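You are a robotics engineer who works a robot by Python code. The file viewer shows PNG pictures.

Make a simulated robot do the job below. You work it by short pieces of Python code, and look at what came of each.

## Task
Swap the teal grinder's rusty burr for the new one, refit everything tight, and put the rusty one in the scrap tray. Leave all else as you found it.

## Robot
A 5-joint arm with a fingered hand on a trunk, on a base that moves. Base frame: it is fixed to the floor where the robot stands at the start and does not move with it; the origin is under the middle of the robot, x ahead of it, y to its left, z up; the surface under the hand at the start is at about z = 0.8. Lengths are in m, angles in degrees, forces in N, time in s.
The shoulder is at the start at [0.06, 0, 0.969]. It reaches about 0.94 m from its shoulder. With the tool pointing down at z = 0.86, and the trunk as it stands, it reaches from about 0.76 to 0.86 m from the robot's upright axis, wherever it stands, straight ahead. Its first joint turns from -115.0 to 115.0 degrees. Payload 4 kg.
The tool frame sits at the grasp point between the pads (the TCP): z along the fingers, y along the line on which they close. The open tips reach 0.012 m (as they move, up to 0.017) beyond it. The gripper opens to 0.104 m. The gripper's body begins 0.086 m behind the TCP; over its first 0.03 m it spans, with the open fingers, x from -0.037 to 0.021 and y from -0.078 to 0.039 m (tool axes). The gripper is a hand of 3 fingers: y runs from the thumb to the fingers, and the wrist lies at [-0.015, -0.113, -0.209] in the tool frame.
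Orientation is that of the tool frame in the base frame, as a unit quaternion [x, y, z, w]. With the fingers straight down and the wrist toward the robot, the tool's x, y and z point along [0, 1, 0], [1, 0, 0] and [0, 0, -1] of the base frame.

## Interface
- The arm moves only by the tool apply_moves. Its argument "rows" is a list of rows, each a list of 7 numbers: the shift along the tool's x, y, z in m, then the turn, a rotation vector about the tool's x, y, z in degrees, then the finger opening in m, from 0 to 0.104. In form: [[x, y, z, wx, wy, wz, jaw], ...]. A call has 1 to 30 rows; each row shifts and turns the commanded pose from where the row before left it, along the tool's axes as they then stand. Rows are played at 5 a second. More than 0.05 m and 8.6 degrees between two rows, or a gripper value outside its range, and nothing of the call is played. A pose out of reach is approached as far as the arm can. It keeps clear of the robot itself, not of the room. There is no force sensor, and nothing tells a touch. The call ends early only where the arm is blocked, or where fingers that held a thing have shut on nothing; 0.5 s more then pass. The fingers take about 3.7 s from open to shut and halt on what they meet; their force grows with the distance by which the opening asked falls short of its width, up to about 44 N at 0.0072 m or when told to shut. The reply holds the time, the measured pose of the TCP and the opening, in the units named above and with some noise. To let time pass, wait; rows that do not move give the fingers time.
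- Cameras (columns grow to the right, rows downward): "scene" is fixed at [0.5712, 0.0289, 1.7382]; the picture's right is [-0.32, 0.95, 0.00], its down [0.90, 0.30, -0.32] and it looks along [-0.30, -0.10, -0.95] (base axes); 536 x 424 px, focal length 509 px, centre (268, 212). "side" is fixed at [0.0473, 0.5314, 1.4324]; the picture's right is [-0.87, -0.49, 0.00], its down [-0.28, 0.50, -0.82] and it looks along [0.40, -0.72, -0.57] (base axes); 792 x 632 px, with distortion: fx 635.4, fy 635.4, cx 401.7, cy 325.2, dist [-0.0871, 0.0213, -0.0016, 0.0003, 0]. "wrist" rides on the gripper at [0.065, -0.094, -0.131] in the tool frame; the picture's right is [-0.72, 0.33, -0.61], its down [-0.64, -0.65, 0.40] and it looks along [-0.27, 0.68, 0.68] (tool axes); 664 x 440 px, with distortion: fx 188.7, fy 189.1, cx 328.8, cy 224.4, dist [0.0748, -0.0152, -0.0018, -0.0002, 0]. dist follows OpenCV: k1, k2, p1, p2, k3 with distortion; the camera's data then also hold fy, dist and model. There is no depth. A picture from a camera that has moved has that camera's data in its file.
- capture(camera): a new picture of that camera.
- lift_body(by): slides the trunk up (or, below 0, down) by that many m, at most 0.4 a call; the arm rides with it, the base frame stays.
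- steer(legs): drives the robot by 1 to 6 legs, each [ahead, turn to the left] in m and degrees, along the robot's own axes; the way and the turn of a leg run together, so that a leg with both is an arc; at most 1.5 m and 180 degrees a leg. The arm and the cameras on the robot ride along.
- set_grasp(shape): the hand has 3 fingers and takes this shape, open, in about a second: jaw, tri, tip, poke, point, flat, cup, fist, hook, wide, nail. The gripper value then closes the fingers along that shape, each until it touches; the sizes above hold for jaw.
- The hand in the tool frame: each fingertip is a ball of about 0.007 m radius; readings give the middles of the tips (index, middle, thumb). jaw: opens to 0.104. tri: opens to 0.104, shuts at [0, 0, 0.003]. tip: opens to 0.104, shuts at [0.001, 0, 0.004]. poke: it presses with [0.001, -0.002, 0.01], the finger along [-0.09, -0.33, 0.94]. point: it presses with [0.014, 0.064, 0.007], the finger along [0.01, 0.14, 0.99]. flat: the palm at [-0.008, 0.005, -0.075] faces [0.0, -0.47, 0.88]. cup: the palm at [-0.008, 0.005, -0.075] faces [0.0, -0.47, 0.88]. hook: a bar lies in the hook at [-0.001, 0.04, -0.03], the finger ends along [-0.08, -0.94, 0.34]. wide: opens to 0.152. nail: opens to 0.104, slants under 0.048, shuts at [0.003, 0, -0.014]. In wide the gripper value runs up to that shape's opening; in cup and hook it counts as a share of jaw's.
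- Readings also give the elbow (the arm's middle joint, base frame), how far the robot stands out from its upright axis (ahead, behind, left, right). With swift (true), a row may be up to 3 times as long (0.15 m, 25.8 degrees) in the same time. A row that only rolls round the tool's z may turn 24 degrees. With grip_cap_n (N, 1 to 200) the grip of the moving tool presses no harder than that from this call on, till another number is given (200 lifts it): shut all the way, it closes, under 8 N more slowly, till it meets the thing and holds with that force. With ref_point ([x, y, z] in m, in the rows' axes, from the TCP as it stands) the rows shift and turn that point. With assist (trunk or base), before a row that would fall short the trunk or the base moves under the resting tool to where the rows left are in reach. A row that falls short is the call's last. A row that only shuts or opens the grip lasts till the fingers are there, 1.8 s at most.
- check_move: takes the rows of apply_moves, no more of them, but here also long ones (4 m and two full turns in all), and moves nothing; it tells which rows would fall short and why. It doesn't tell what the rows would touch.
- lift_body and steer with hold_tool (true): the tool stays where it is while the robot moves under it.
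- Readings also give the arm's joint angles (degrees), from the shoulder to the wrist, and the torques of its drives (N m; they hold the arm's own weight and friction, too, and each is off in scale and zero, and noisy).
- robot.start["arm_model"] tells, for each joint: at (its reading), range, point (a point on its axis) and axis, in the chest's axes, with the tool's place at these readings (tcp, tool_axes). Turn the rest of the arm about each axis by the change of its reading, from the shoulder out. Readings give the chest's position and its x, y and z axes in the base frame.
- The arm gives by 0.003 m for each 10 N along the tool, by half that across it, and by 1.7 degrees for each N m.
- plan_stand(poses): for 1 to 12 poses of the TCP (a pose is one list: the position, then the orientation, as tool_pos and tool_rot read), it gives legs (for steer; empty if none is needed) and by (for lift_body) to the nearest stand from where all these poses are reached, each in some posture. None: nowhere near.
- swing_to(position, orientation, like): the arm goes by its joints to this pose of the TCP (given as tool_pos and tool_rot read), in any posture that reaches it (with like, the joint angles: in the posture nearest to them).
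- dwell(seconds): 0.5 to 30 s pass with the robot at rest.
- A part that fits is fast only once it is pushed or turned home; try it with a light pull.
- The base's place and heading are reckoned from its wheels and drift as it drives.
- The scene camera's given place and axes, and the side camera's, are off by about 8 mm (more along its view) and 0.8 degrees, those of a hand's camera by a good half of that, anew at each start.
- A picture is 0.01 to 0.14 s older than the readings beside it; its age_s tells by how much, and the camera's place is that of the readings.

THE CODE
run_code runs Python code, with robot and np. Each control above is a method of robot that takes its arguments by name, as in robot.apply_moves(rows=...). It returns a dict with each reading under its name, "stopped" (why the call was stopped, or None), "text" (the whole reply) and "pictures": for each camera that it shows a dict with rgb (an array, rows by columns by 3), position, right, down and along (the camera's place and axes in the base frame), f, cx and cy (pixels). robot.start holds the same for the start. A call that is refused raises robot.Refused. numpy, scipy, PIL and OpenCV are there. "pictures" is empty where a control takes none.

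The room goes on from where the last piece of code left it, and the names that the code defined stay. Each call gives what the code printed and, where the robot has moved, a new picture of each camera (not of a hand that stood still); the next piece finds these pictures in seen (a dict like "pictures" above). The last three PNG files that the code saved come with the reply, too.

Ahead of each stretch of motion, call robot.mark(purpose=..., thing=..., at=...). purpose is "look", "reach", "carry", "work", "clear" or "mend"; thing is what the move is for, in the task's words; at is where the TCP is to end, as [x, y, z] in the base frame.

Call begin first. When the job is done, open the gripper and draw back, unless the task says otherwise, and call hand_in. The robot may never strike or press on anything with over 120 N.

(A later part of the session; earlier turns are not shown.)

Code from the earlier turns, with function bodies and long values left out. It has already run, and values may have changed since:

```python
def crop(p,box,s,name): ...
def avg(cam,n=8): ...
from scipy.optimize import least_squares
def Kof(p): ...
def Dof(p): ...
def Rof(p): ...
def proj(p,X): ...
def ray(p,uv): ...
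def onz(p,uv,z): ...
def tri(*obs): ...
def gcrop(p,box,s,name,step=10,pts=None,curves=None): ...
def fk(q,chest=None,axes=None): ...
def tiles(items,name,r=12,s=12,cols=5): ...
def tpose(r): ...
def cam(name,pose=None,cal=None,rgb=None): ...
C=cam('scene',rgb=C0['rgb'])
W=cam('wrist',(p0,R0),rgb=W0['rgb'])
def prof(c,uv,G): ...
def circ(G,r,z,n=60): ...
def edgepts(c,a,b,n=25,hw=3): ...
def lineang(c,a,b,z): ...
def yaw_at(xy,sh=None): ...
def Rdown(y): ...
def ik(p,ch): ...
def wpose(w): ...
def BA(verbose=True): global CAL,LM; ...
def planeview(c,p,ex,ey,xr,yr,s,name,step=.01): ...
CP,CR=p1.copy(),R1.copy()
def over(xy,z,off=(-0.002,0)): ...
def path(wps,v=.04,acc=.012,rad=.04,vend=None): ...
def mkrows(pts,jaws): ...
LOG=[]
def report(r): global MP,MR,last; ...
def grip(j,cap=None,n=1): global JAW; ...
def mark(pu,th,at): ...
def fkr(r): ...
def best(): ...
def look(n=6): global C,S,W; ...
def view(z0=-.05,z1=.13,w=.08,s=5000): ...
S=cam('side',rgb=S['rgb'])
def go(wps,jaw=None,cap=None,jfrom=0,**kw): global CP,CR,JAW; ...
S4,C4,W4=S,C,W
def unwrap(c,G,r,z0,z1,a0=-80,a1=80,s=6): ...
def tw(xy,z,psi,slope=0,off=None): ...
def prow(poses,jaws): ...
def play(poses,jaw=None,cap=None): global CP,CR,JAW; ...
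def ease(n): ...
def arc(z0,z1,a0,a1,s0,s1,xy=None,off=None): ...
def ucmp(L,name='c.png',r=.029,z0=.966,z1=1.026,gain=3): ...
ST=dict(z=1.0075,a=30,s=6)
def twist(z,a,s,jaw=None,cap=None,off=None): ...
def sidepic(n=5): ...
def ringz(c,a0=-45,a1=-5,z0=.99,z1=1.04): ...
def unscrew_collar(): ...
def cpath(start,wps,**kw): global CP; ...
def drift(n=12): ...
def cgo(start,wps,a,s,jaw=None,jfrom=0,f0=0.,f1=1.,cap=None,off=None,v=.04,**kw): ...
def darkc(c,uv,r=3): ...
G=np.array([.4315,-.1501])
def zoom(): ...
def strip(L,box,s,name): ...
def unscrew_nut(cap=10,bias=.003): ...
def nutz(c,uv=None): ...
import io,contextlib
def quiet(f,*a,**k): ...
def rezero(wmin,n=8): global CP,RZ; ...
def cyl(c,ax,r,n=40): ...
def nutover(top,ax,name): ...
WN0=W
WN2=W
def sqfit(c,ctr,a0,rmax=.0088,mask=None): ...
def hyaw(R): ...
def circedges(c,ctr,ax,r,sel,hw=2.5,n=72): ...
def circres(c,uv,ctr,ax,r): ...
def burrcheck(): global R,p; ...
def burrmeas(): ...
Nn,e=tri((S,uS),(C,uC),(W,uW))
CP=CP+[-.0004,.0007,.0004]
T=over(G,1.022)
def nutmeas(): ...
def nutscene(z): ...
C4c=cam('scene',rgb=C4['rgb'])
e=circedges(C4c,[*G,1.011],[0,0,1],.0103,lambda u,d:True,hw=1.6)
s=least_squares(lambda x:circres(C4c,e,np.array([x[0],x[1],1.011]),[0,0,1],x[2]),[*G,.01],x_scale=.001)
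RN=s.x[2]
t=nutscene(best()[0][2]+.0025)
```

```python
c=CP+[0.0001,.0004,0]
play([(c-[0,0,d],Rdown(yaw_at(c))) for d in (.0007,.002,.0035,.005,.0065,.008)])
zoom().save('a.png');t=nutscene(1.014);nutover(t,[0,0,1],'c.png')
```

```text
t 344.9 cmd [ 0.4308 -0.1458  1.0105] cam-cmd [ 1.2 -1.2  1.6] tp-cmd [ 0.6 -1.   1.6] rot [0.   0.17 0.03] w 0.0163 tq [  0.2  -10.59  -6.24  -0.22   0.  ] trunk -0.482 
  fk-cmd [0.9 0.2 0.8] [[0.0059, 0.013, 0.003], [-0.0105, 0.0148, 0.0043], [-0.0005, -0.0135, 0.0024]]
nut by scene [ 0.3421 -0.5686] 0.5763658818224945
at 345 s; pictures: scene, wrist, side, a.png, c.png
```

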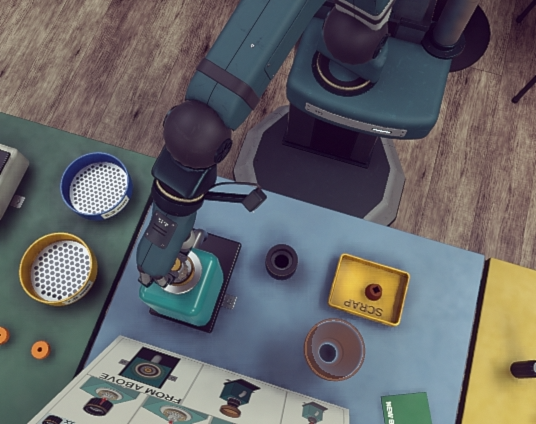

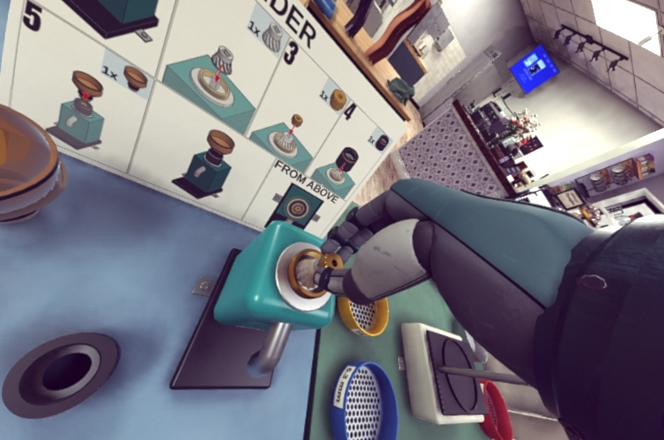

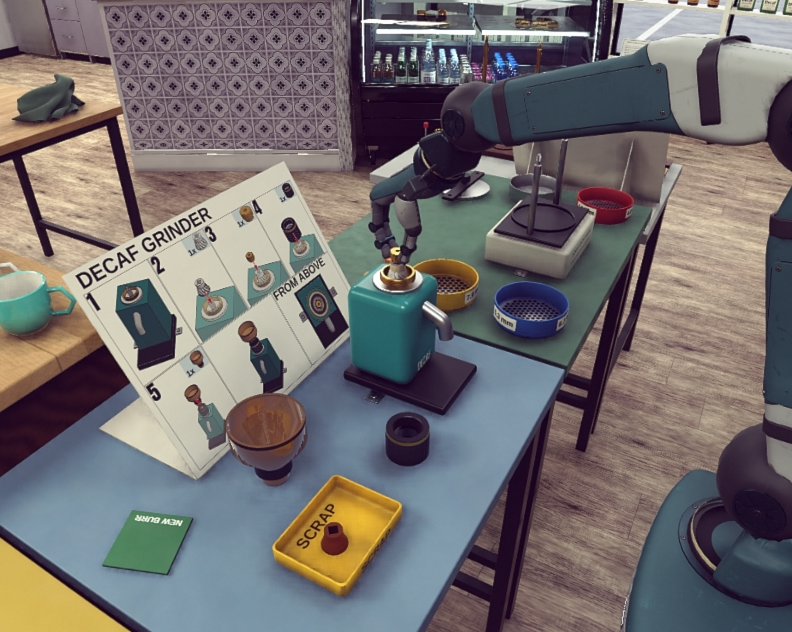

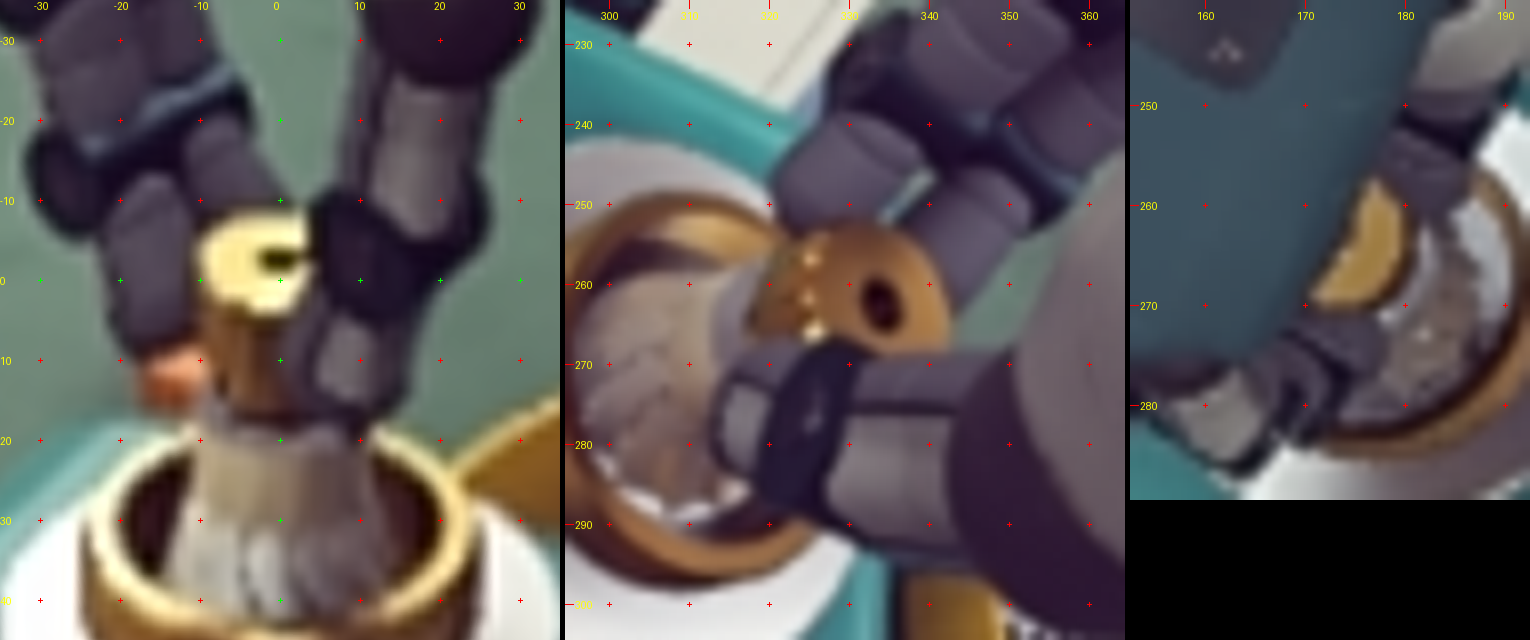

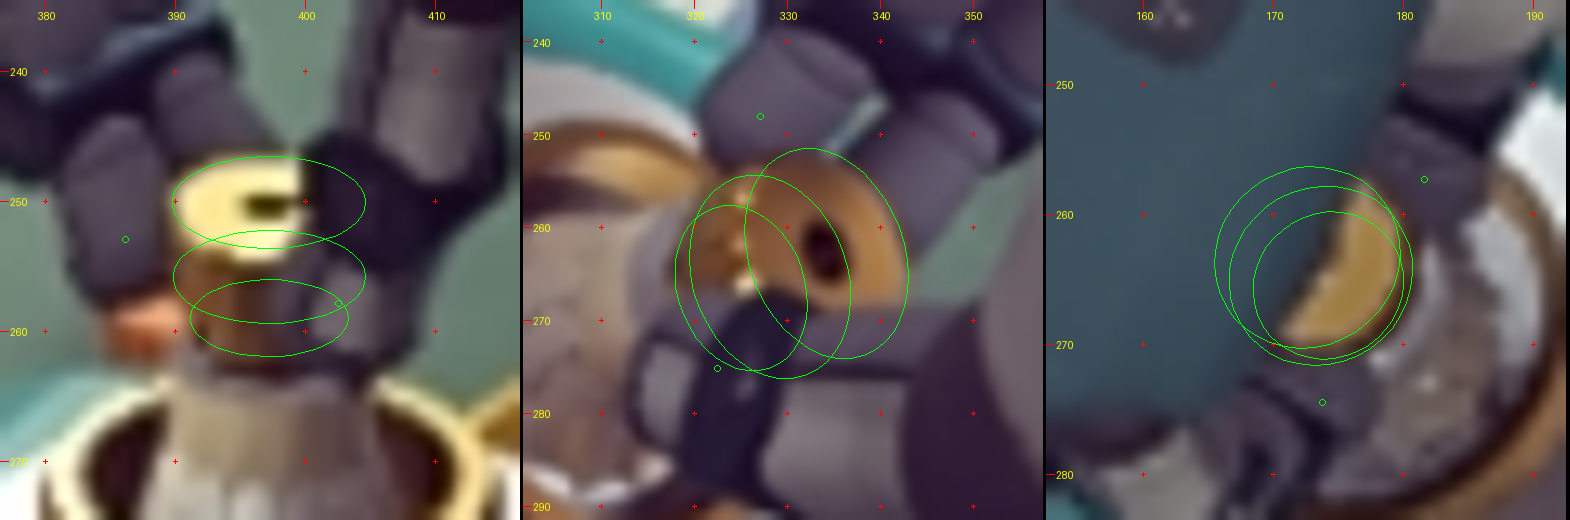

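```python
ON=CR.T@(np.r_[G,CP[2]-.0035]-CP);print(ON)
ST.update(z=CP[2],a=0,s=0)
mark('work',"teal grinder's burr nut",tw(G,1.01,-24,0,ON)[0])
play([tw(G,1.0105-.0005*t,-24*t,0,ON) for t in ease(7)]);ST.update(z=1.01,a=-24)
zoom().save('a.png');t=nutscene(1.014);nutover(np.r_[G,1.0138],[0,0,1],'c.png')
```

```text
[-0.0039  0.002   0.0035]
t 346.7 cmd [ 0.4318 -0.1468  1.011 ] cam-cmd [-0.9 -0.8  0.7] tp-cmd [ 0.3 -1.1  0.2] rot [-0.   -0.03  0.1 ] w 0.0163 tq [ 0.02 -9.7  -5.88 -0.21  0.01] trunk -0.482 
  fk-cmd [0.7 0.1 0.1] [[0.0054, 0.0111, 0.0028], [-0.0109, 0.015, 0.0032], [-0.0012, -0.0151, 0.0025]]
nut by scene [0.6509 0.0115] 1.1258371613663867
at 347 s; pictures: scene, wrist, side, a.png, c.png
```

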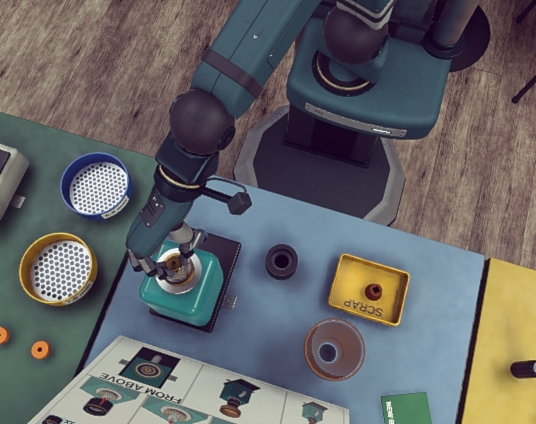

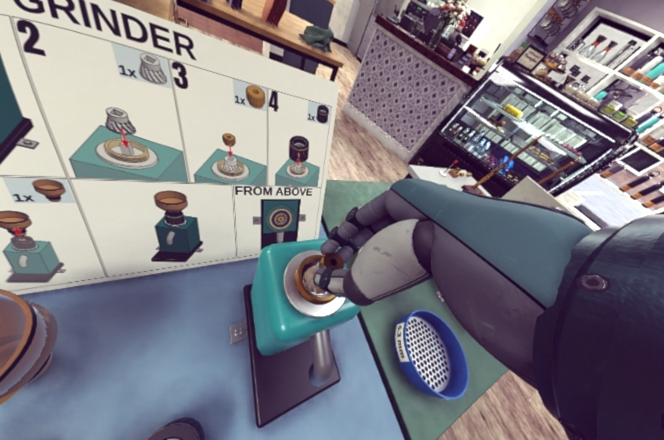

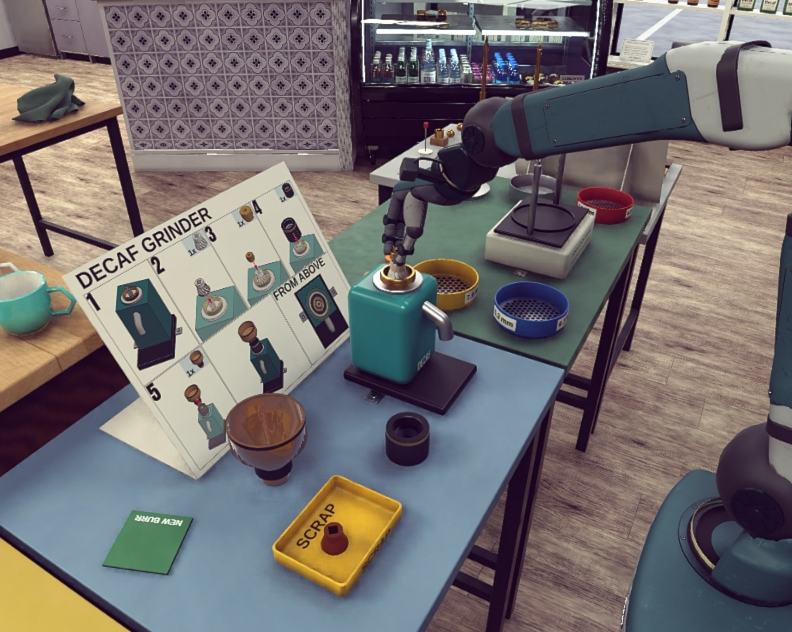

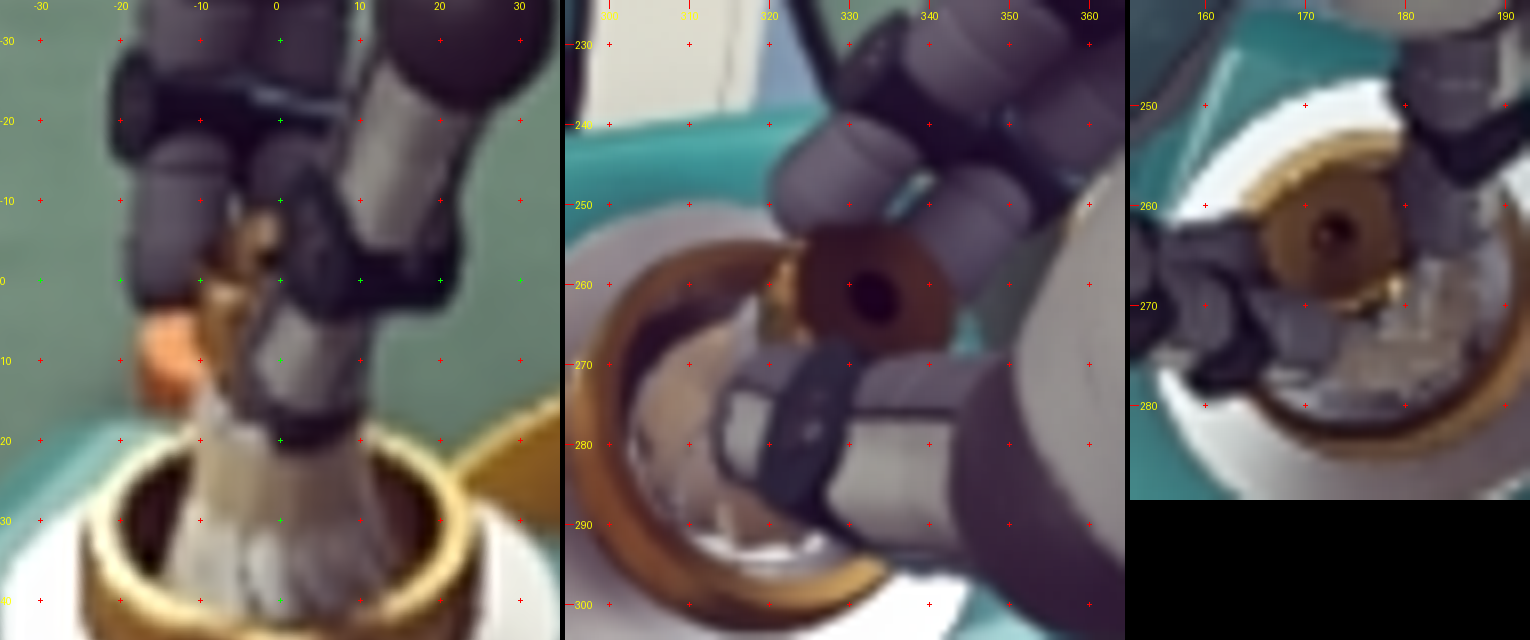

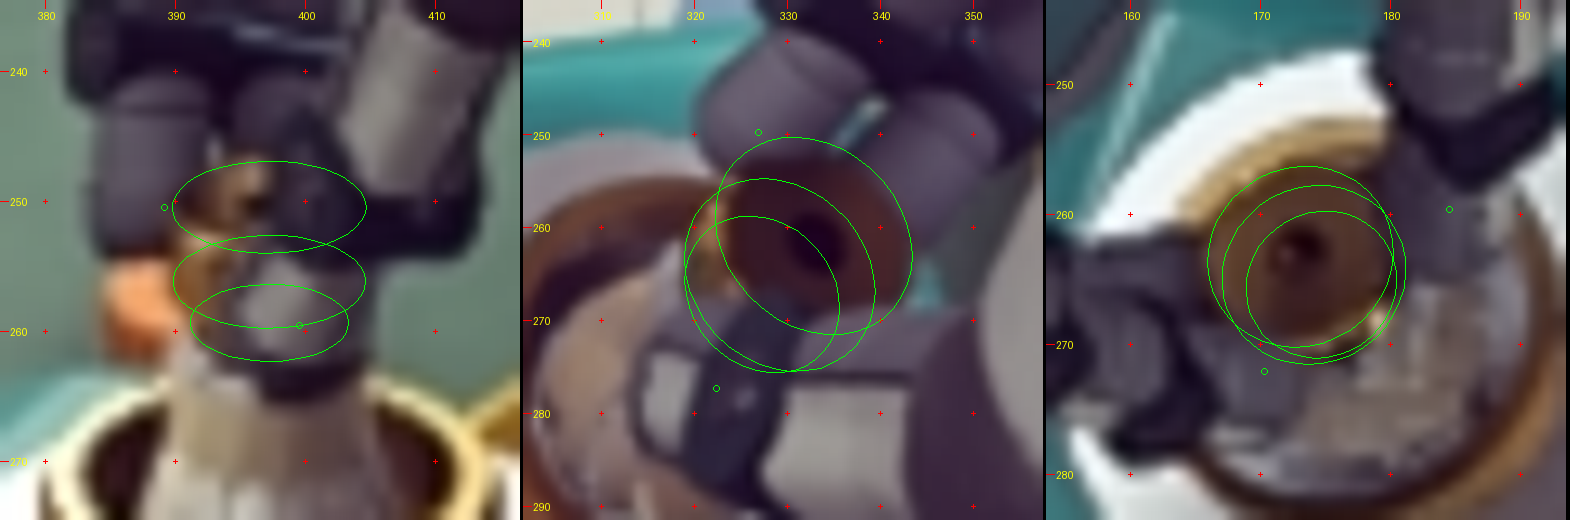

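```python
mark('reach',"teal grinder's burr nut",tw(G,1.011,42,10,[0,-.0005,.0033])[0])
RZ=len(LOG)
grip(.034)
twist(1.03,0,0)
r=robot.set_grasp(shape='tip');JAW=.104;report(r);OFF=np.array([0,-.0005,.0033])
play([tw(G,1.03-.019*t,42*t,10*t) for t in ease(12)],jaw=.031);ST.update(z=1.011,a=42,s=10)
rezero(.028)
zoom().save('a.png');print(nutz(S,(397.2,250.4)))
```

```text
t 347.8 cmd [ 0.4318 -0.1468  1.011 ] cam-cmd [-0.5 -1.3 -0.3] tp-cmd [0.1 0.1 0.1] rot [-0.01 -0.03 -0.06] w 0.0348 tq [ -0.01 -11.61  -7.56  -0.55   0.01] trunk -0.482 
[[0.0055, 0.0243, 0.004], [-0.0106, 0.0241, 0.0031], [-0.001, -0.0248, 0.0027]]
t 349.3 cmd [ 0.4321 -0.1482  1.03  ] cam-cmd [-0.8  0.   0.1] tp-cmd [ 0.4  0.2 -1.1] rot [0.07 0.02 0.11] w 0.035 tq [  0.02 -11.83  -7.72  -0.48  -0.02] trunk -0.482 
  fk-cmd [-0.3 -0.4 -1.4] [[0.0055, 0.0243, 0.004], [-0.0106, 0.0241, 0.0031], [-0.001, -0.0248, 0.0027]]
t 350.2 cmd [ 0.4321 -0.1482  1.03  ] cam-cmd [-0.8  0.  -0. ] tp-cmd [ 0.5  0.2 -1.2] rot [0.06 0.   0.1 ] w 0.0926 tq [  0.   -12.37  -7.61  -0.48   0.03] trunk -0.482 
t 353.0 cmd [ 0.4318 -0.1483  1.0105] cam-cmd [-0.1 -0.8  1.4] tp-cmd [ 0.2 -0.6 -0.5] rot [ 0.12  0.14 -0.19] w 0.0314 tq [ -0.42 -11.75  -7.35  -0.47   0.06] trunk -0.482 
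  fk-cmd [ 0.6 -0.5 -0.5] [[0.0005, 0.0222, 0.0037], [-0.0088, -0.0045, -0.0477], [-0.0002, -0.0238, 0.0027]]
rezero [-0.   -0.28 -0.42] [0.17 0.23 0.39] 4
[397.21 250.35]
at 353 s; pictures: scene, wrist, side, a.png
```

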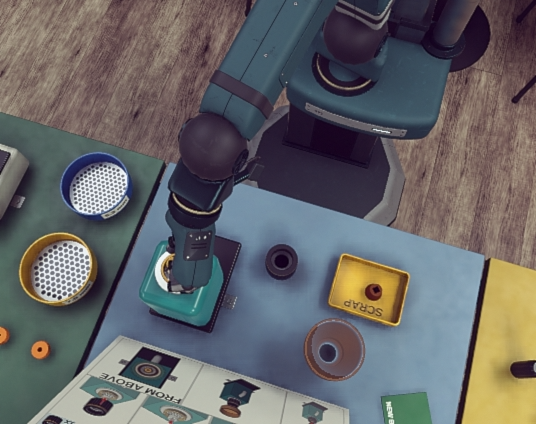

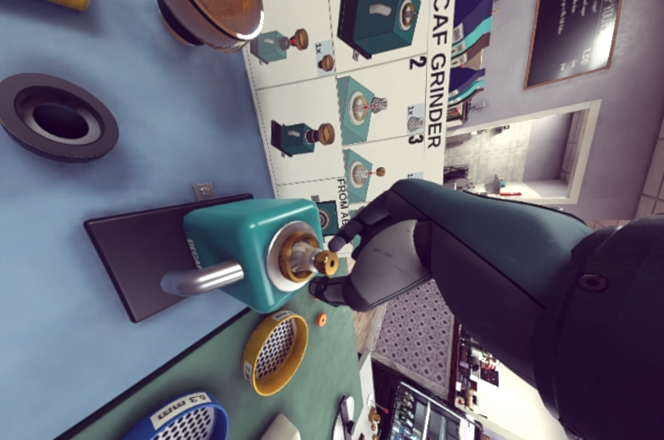

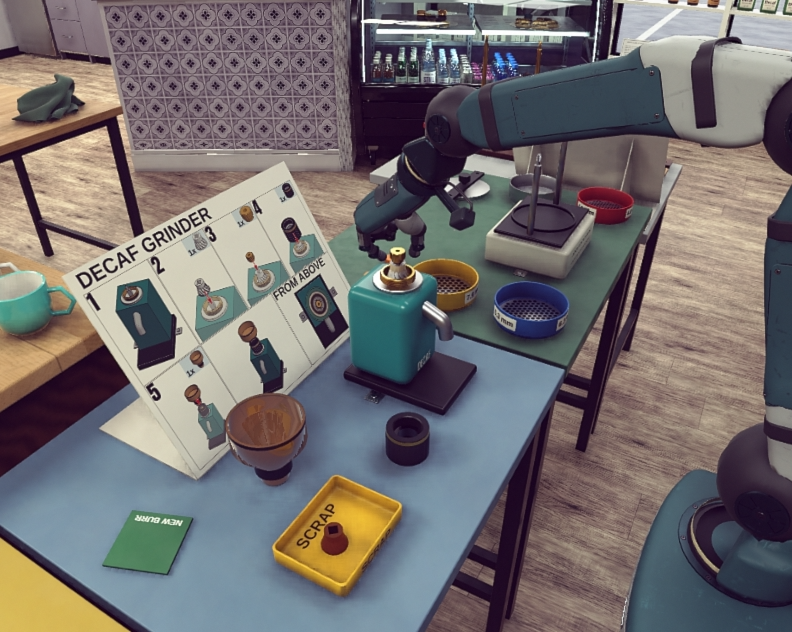

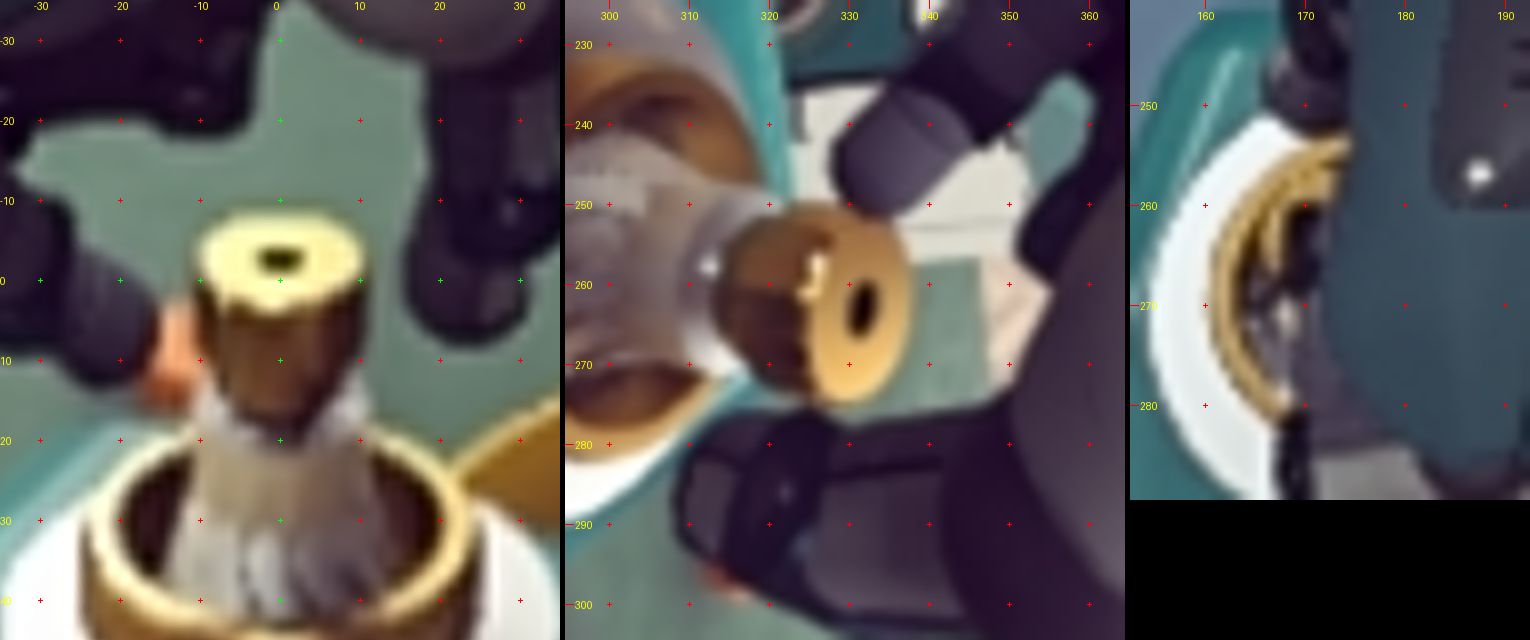

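```python
TZ=[nutz(S,(397.2,250.4))]
mark('work',"teal grinder's burr nut",tw(G,1.0095,-42,10)[0])
grip(.012,cap=10);twist(1.0095,10,10);zoom().save('a.png');u=nutz(S,(397.2,250.4));print(u)
```

```text
t 354.3 cmd [ 0.4318 -0.1486  1.0101] cam-cmd [ 1.  -0.6 -0.3] tp-cmd [ 0.  -0.3 -0.2] rot [ 0.05  0.13 -0.14] w 0.0187 tq [ -0.76 -13.14  -7.49  -0.32   0.07] trunk -0.482 
[[0.0001, 0.0137, 0.0042], [-0.0088, -0.0031, -0.0522], [-0.0001, -0.0176, 0.0034]]
t 356.1 cmd [ 0.4326 -0.1499  1.0093] cam-cmd [ 0.5 -0.6  1.2] tp-cmd [ 0.1 -0.4  0.3] rot [-0.08  0.1   0.07] w 0.0181 tq [ -0.82 -14.54  -7.74  -0.51   0.12] trunk -0.482 
  fk-cmd [0.7 0.2 0.4] [[-0.0002, 0.0146, 0.0028], [-0.0093, -0.0023, -0.0594], [-0.0014, -0.0175, 0.0026]]
[397.12 250.43]
at 356 s; pictures: scene, wrist, side, a.png
```

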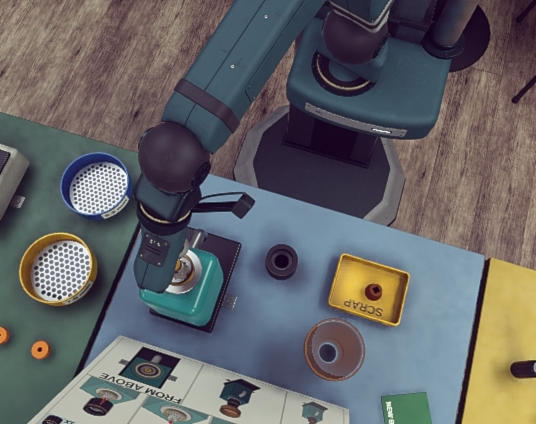

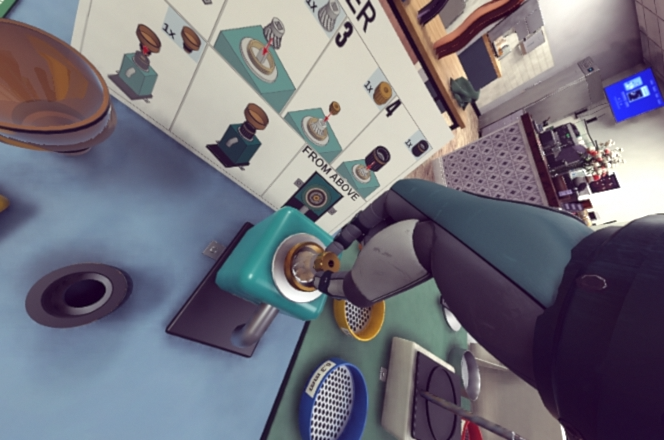

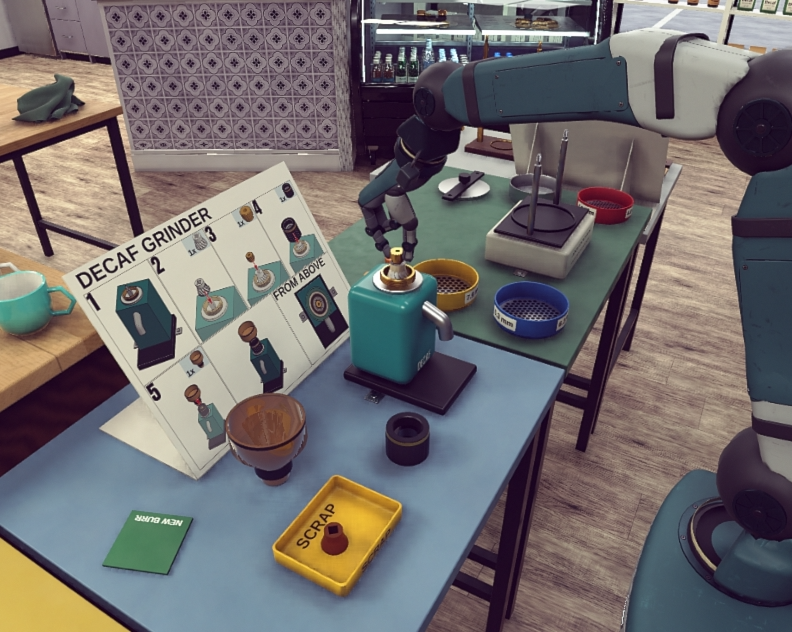

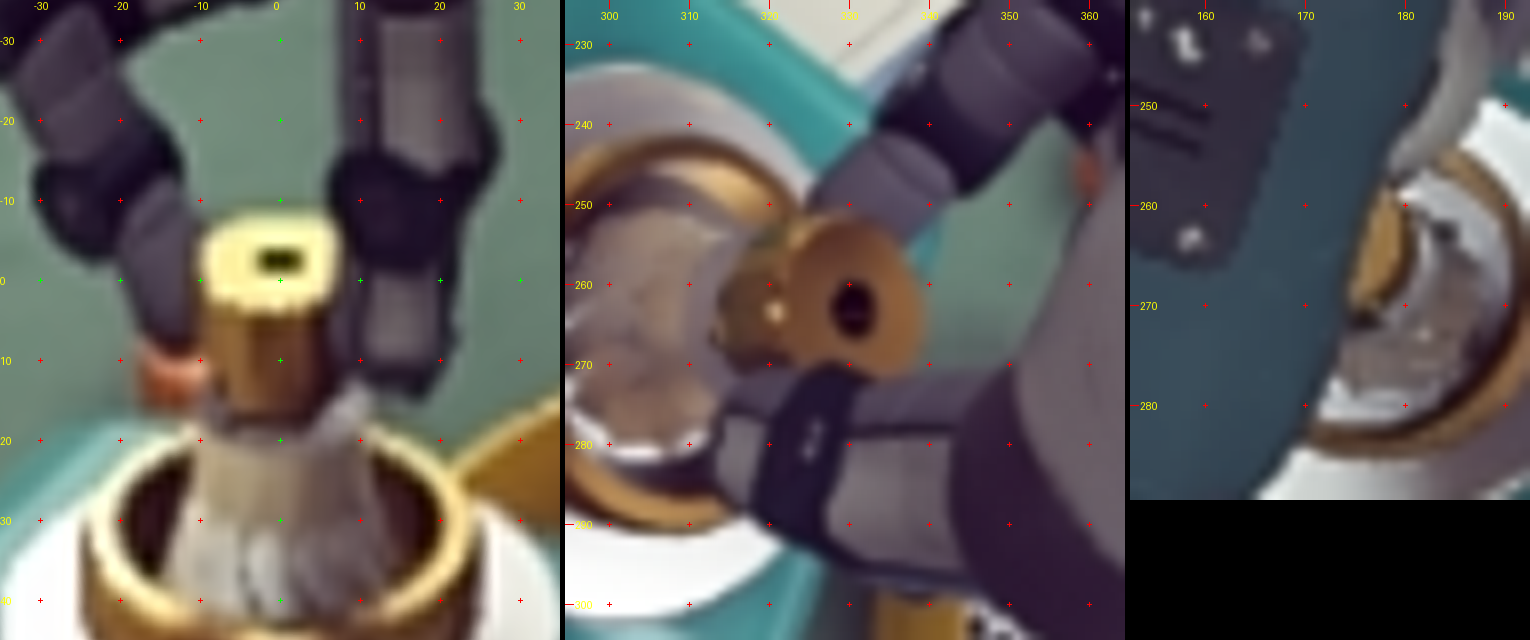

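```python
def silent(f,*a,**k):
    b=io.StringIO()
    try:
        with contextlib.redirect_stdout(b): return f(*a,**k)
    finally:
        if 'STOP' in b.getvalue() or 'short' in b.getvalue(): print(b.getvalue())
TS=[]
def nz(): return 1.009+max(0,252.1-TZ[-1][1])*.0015
def back_nut():
    mark('work',"teal grinder's burr nut",tw(G,nz(),-42,10)[0])
    silent(grip,.031);silent(twist,nz(),42,10);rezero(.028,6);look();TS.append(S);TZ.append(nutz(S,TZ[-1]));print('height',TZ[-1])
def cw_nut(cap=10):
    silent(grip,.012,cap=cap);f0=np.array(last['fingertips']);silent(twist,nz()-.0005,-42,10);f=np.array(last['fingertips'])
    lag=(f[0,0]-f[2,0])*1000;print('lag',round((f0[0,0]-f0[2,0])*1000,1),'->',round(lag,1),f[[0,2]].ravel(),last['joint torques']);return lag
silent(twist,1.009,-42,10)
for i in range(6):
    back_nut()
    if abs(TZ[-1][0]-397.25)>.4 or TZ[-1][1]<TZ[-2][1]+.02: break
    if abs(cw_nut())>4.5 or last['stopped']: break
zoom().save('a.png')
```

```text
height [397.22 250.45]
lag 1.2 -> -1.4 [-0.0006  0.014   0.0041  0.0008 -0.0175  0.0028] [0.21, -12.22, 0.08, -8.29, -0.01, -0.91, 0.13]
rezero [-0.24 -0.28  0.35] [0.48 0.32 0.14] 4
height [397.33 250.62]
lag 0.3 -> 0.9 [ 0.0009  0.0145  0.0042  0.     -0.017   0.0036] [-0.23, -12.17, -0.08, -8.22, -0.01, -0.95, 0.12]
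height [397.27 250.71]
lag 0.9 -> 0.9 [ 0.0007  0.0142  0.0043 -0.0002 -0.0172  0.0024] [0.33, -12.26, -0.07, -8.82, -0.01, -1.01, 0.14]
rezero [ 0.1  -0.42 -0.4 ] [0.33 0.29 0.29] 4
height [397.31 250.91]
lag 1.2 -> -0.5 [-0.0002  0.0152  0.0035  0.0003 -0.0181  0.0034] [0.23, -12.14, 0.01, -8.26, 0.0, -0.83, 0.08]
height [397.26 251.12]
lag -0.3 -> -1.5 [-0.0001  0.0149  0.0028  0.0014 -0.0161  0.0022] [0.68, -11.0, -0.03, -8.78, -0.03, -1.03, 0.16]
rezero [-0.29 -0.33 -1.14] [0.28 0.41 0.23] 4
height [397.27 251.21]
lag 1.4 -> -0.1 [-0.0006  0.014   0.0029 -0.0005 -0.0172  0.0033] [0.47, -12.55, 0.07, -8.74, -0.02, -0.89, 0.13]
at 421 s; pictures: scene, wrist, side, a.png
```

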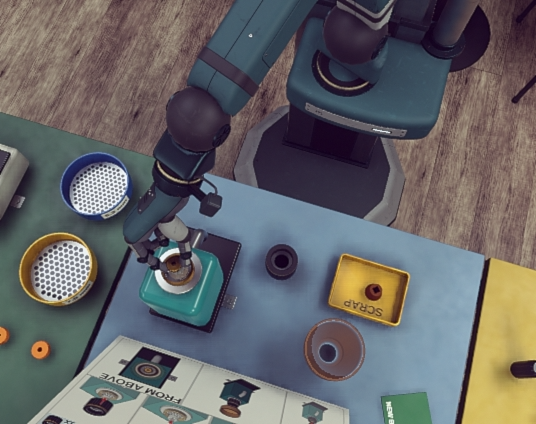

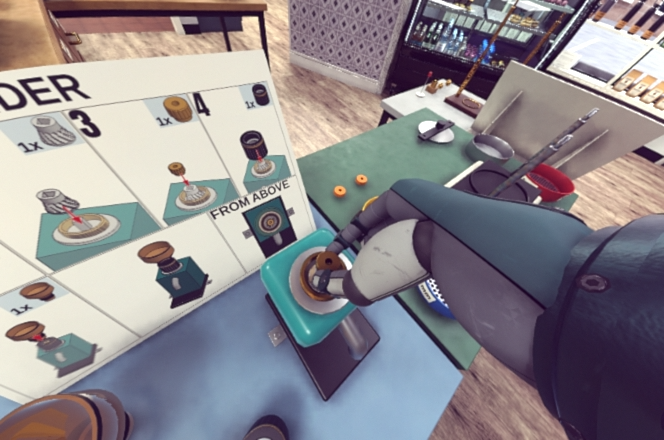

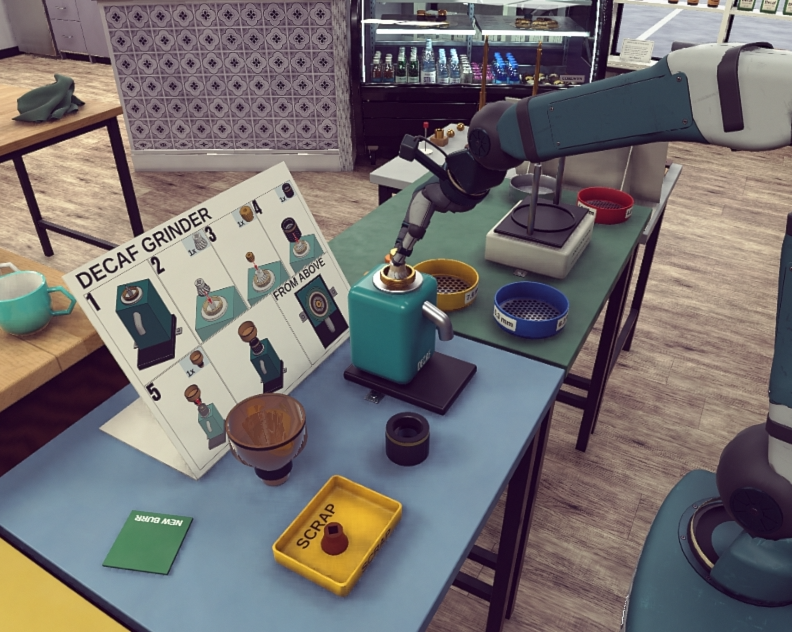

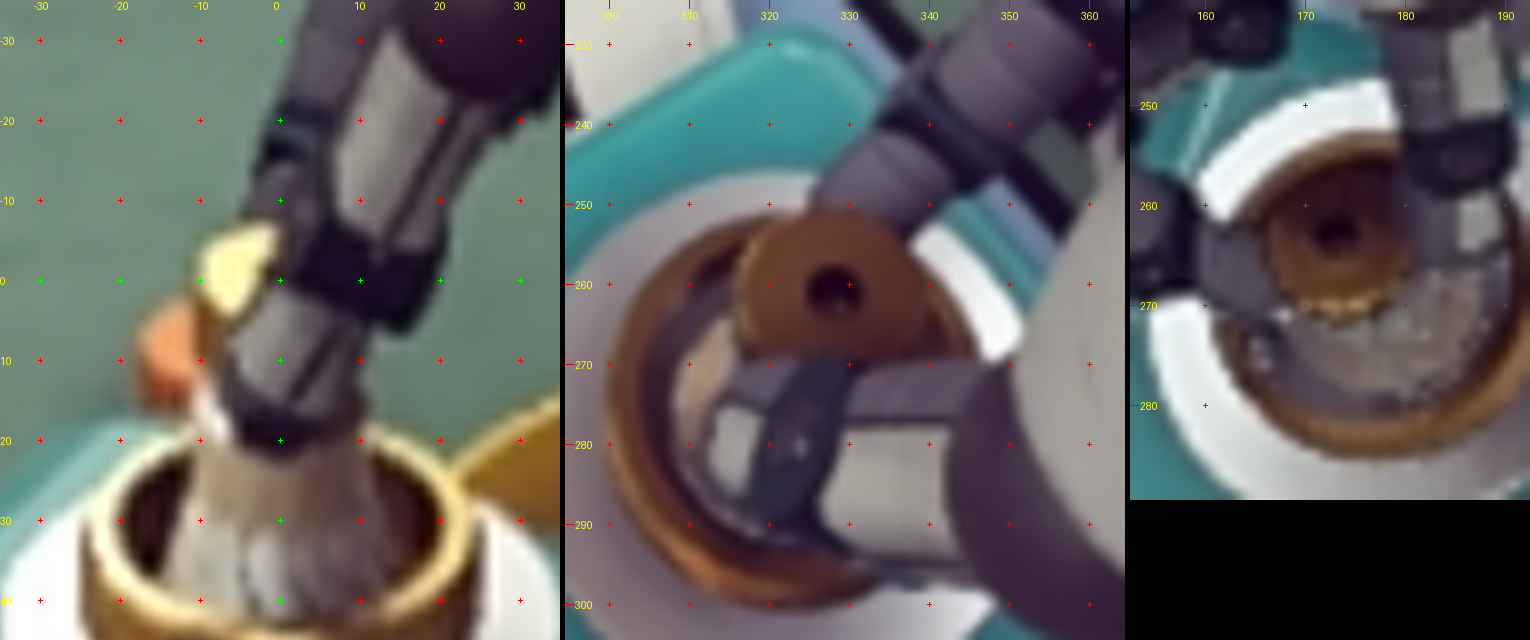

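```python
for i in range(7):
    back_nut()
    if abs(TZ[-1][0]-397.25)>.4 or TZ[-1][1]<TZ[-2][1]+.01: break
    if abs(cw_nut())>4 or last['stopped']: break
zoom().save('a.png');print(ST)
```

```text
height [397.17 251.3 ]
lag 0.4 -> 1.1 [ 0.0011  0.014   0.0031  0.     -0.0164  0.0025] [0.7, -12.08, -0.08, -8.46, -0.01, -0.76, 0.05]
rezero [ 0.22 -0.12 -0.39] [0.37 0.21 0.25] 4
height [397.38 251.38]
lag 0.9 -> -0.3 [-0.0001  0.0144  0.0036  0.0002 -0.018   0.0028] [0.35, -10.77, -0.07, -7.1, -0.03, -0.14, -0.09]
height [397.32 251.49]
lag -1.1 -> -0.3 [ 0.0005  0.0131  0.0036  0.0008 -0.0164  0.0017] [-0.24, -11.91, 0.03, -7.85, -0.01, -0.49, 0.1]
rezero [-0.02 -0.27 -1.26] [0.62 0.63 0.45] 4
height [397.28 251.66]
lag 0.6 -> -0.4 [-0.0003  0.0153  0.0036  0.0001 -0.0167  0.003 ] [0.86, -11.74, 0.0, -8.28, -0.03, -0.56, 0.02]
height [397.33 251.9 ]
lag -0.7 -> 0.3 [ 0.0008  0.015   0.0045  0.0005 -0.0174  0.0024] [0.61, -11.94, 0.02, -7.88, -0.02, -0.71, 0.04]
rezero [-0.77  0.21 -0.31] [0.32 0.2  0.49] 4
height [397.28 252.03]
lag 2.0 -> -0.6 [-0.0003  0.0149  0.004   0.0003 -0.0178  0.003 ] [1.55, -11.54, 0.03, -7.45, -0.04, -0.25, -0.07]
height [397.17 252.11]
lag 0.0 -> -0.1 [ 0.0004  0.0141  0.0029  0.0005 -0.0164  0.0036] [1.34, -12.09, 0.01, -9.34, -0.03, -1.12, 0.16]
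{'z': 1.0085, 'a': -42, 's': 10}
at 493 s; pictures: scene, wrist, side, a.png
```

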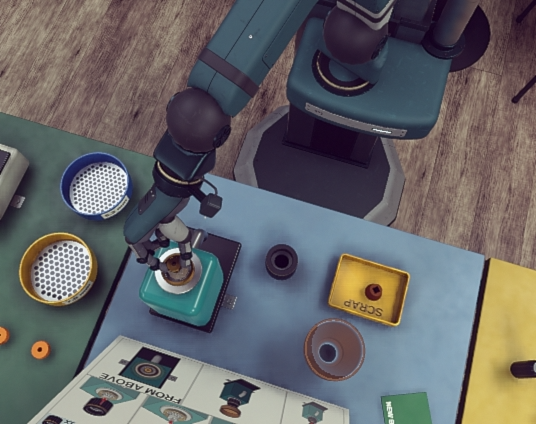

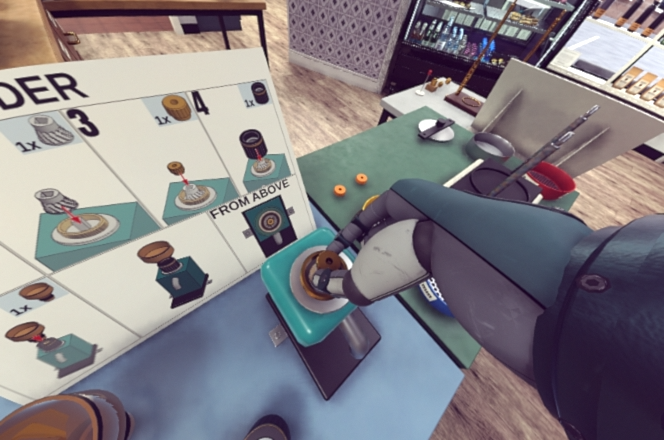

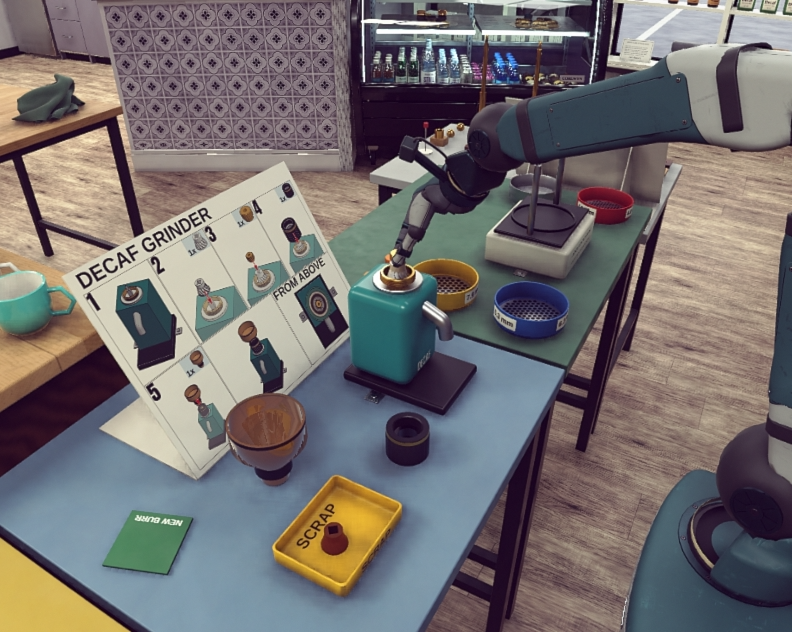

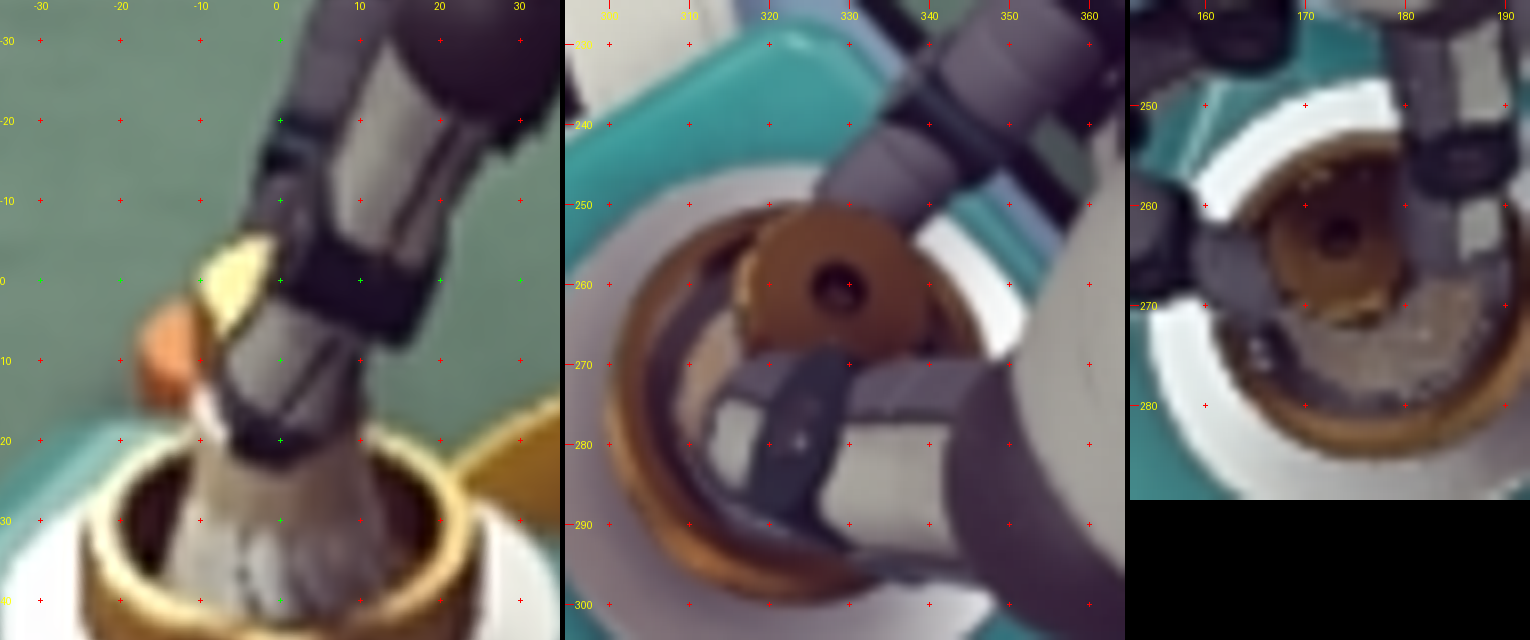

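```python
back_nut()
silent(grip,.012,cap=12);seq=[sidepic(10)];print(last['fingertips'])
for a in (14,-14,-42):
    silent(twist,1.0085,a,10);seq.append(sidepic(10));print(a,np.array(last['fingertips'])[[0,2]].ravel(),last['joint torques'])
strip(TS[-4:],(385,243,410,272),15,'a.png');strip(seq,(385,243,410,272),15,'b.png')
```

```text
rezero [ 0.23 -0.21 -1.17] [0.46 0.5  0.41] 4
height [397.24 252.15]
[[-0.0002, 0.0137, 0.0025], [-0.0096, -0.0033, -0.0516], [0.0, -0.017, 0.0027]]
14 [-0.0007  0.0144  0.0035 -0.0019 -0.018   0.0033] [-0.73, -15.36, -0.09, -8.79, -0.03, -0.43, 0.15]
-14 [ 0.0012  0.0139  0.0045 -0.0015 -0.0168  0.0025] [0.02, -15.21, 0.03, -8.38, -0.04, -0.55, 0.15]
-42 [ 0.0012  0.0139  0.0045 -0.0023 -0.017   0.0025] [1.25, -11.61, -0.07, -7.29, -0.01, -0.58, 0.1]
at 505 s; pictures: scene, wrist, side, a.png, b.png
```

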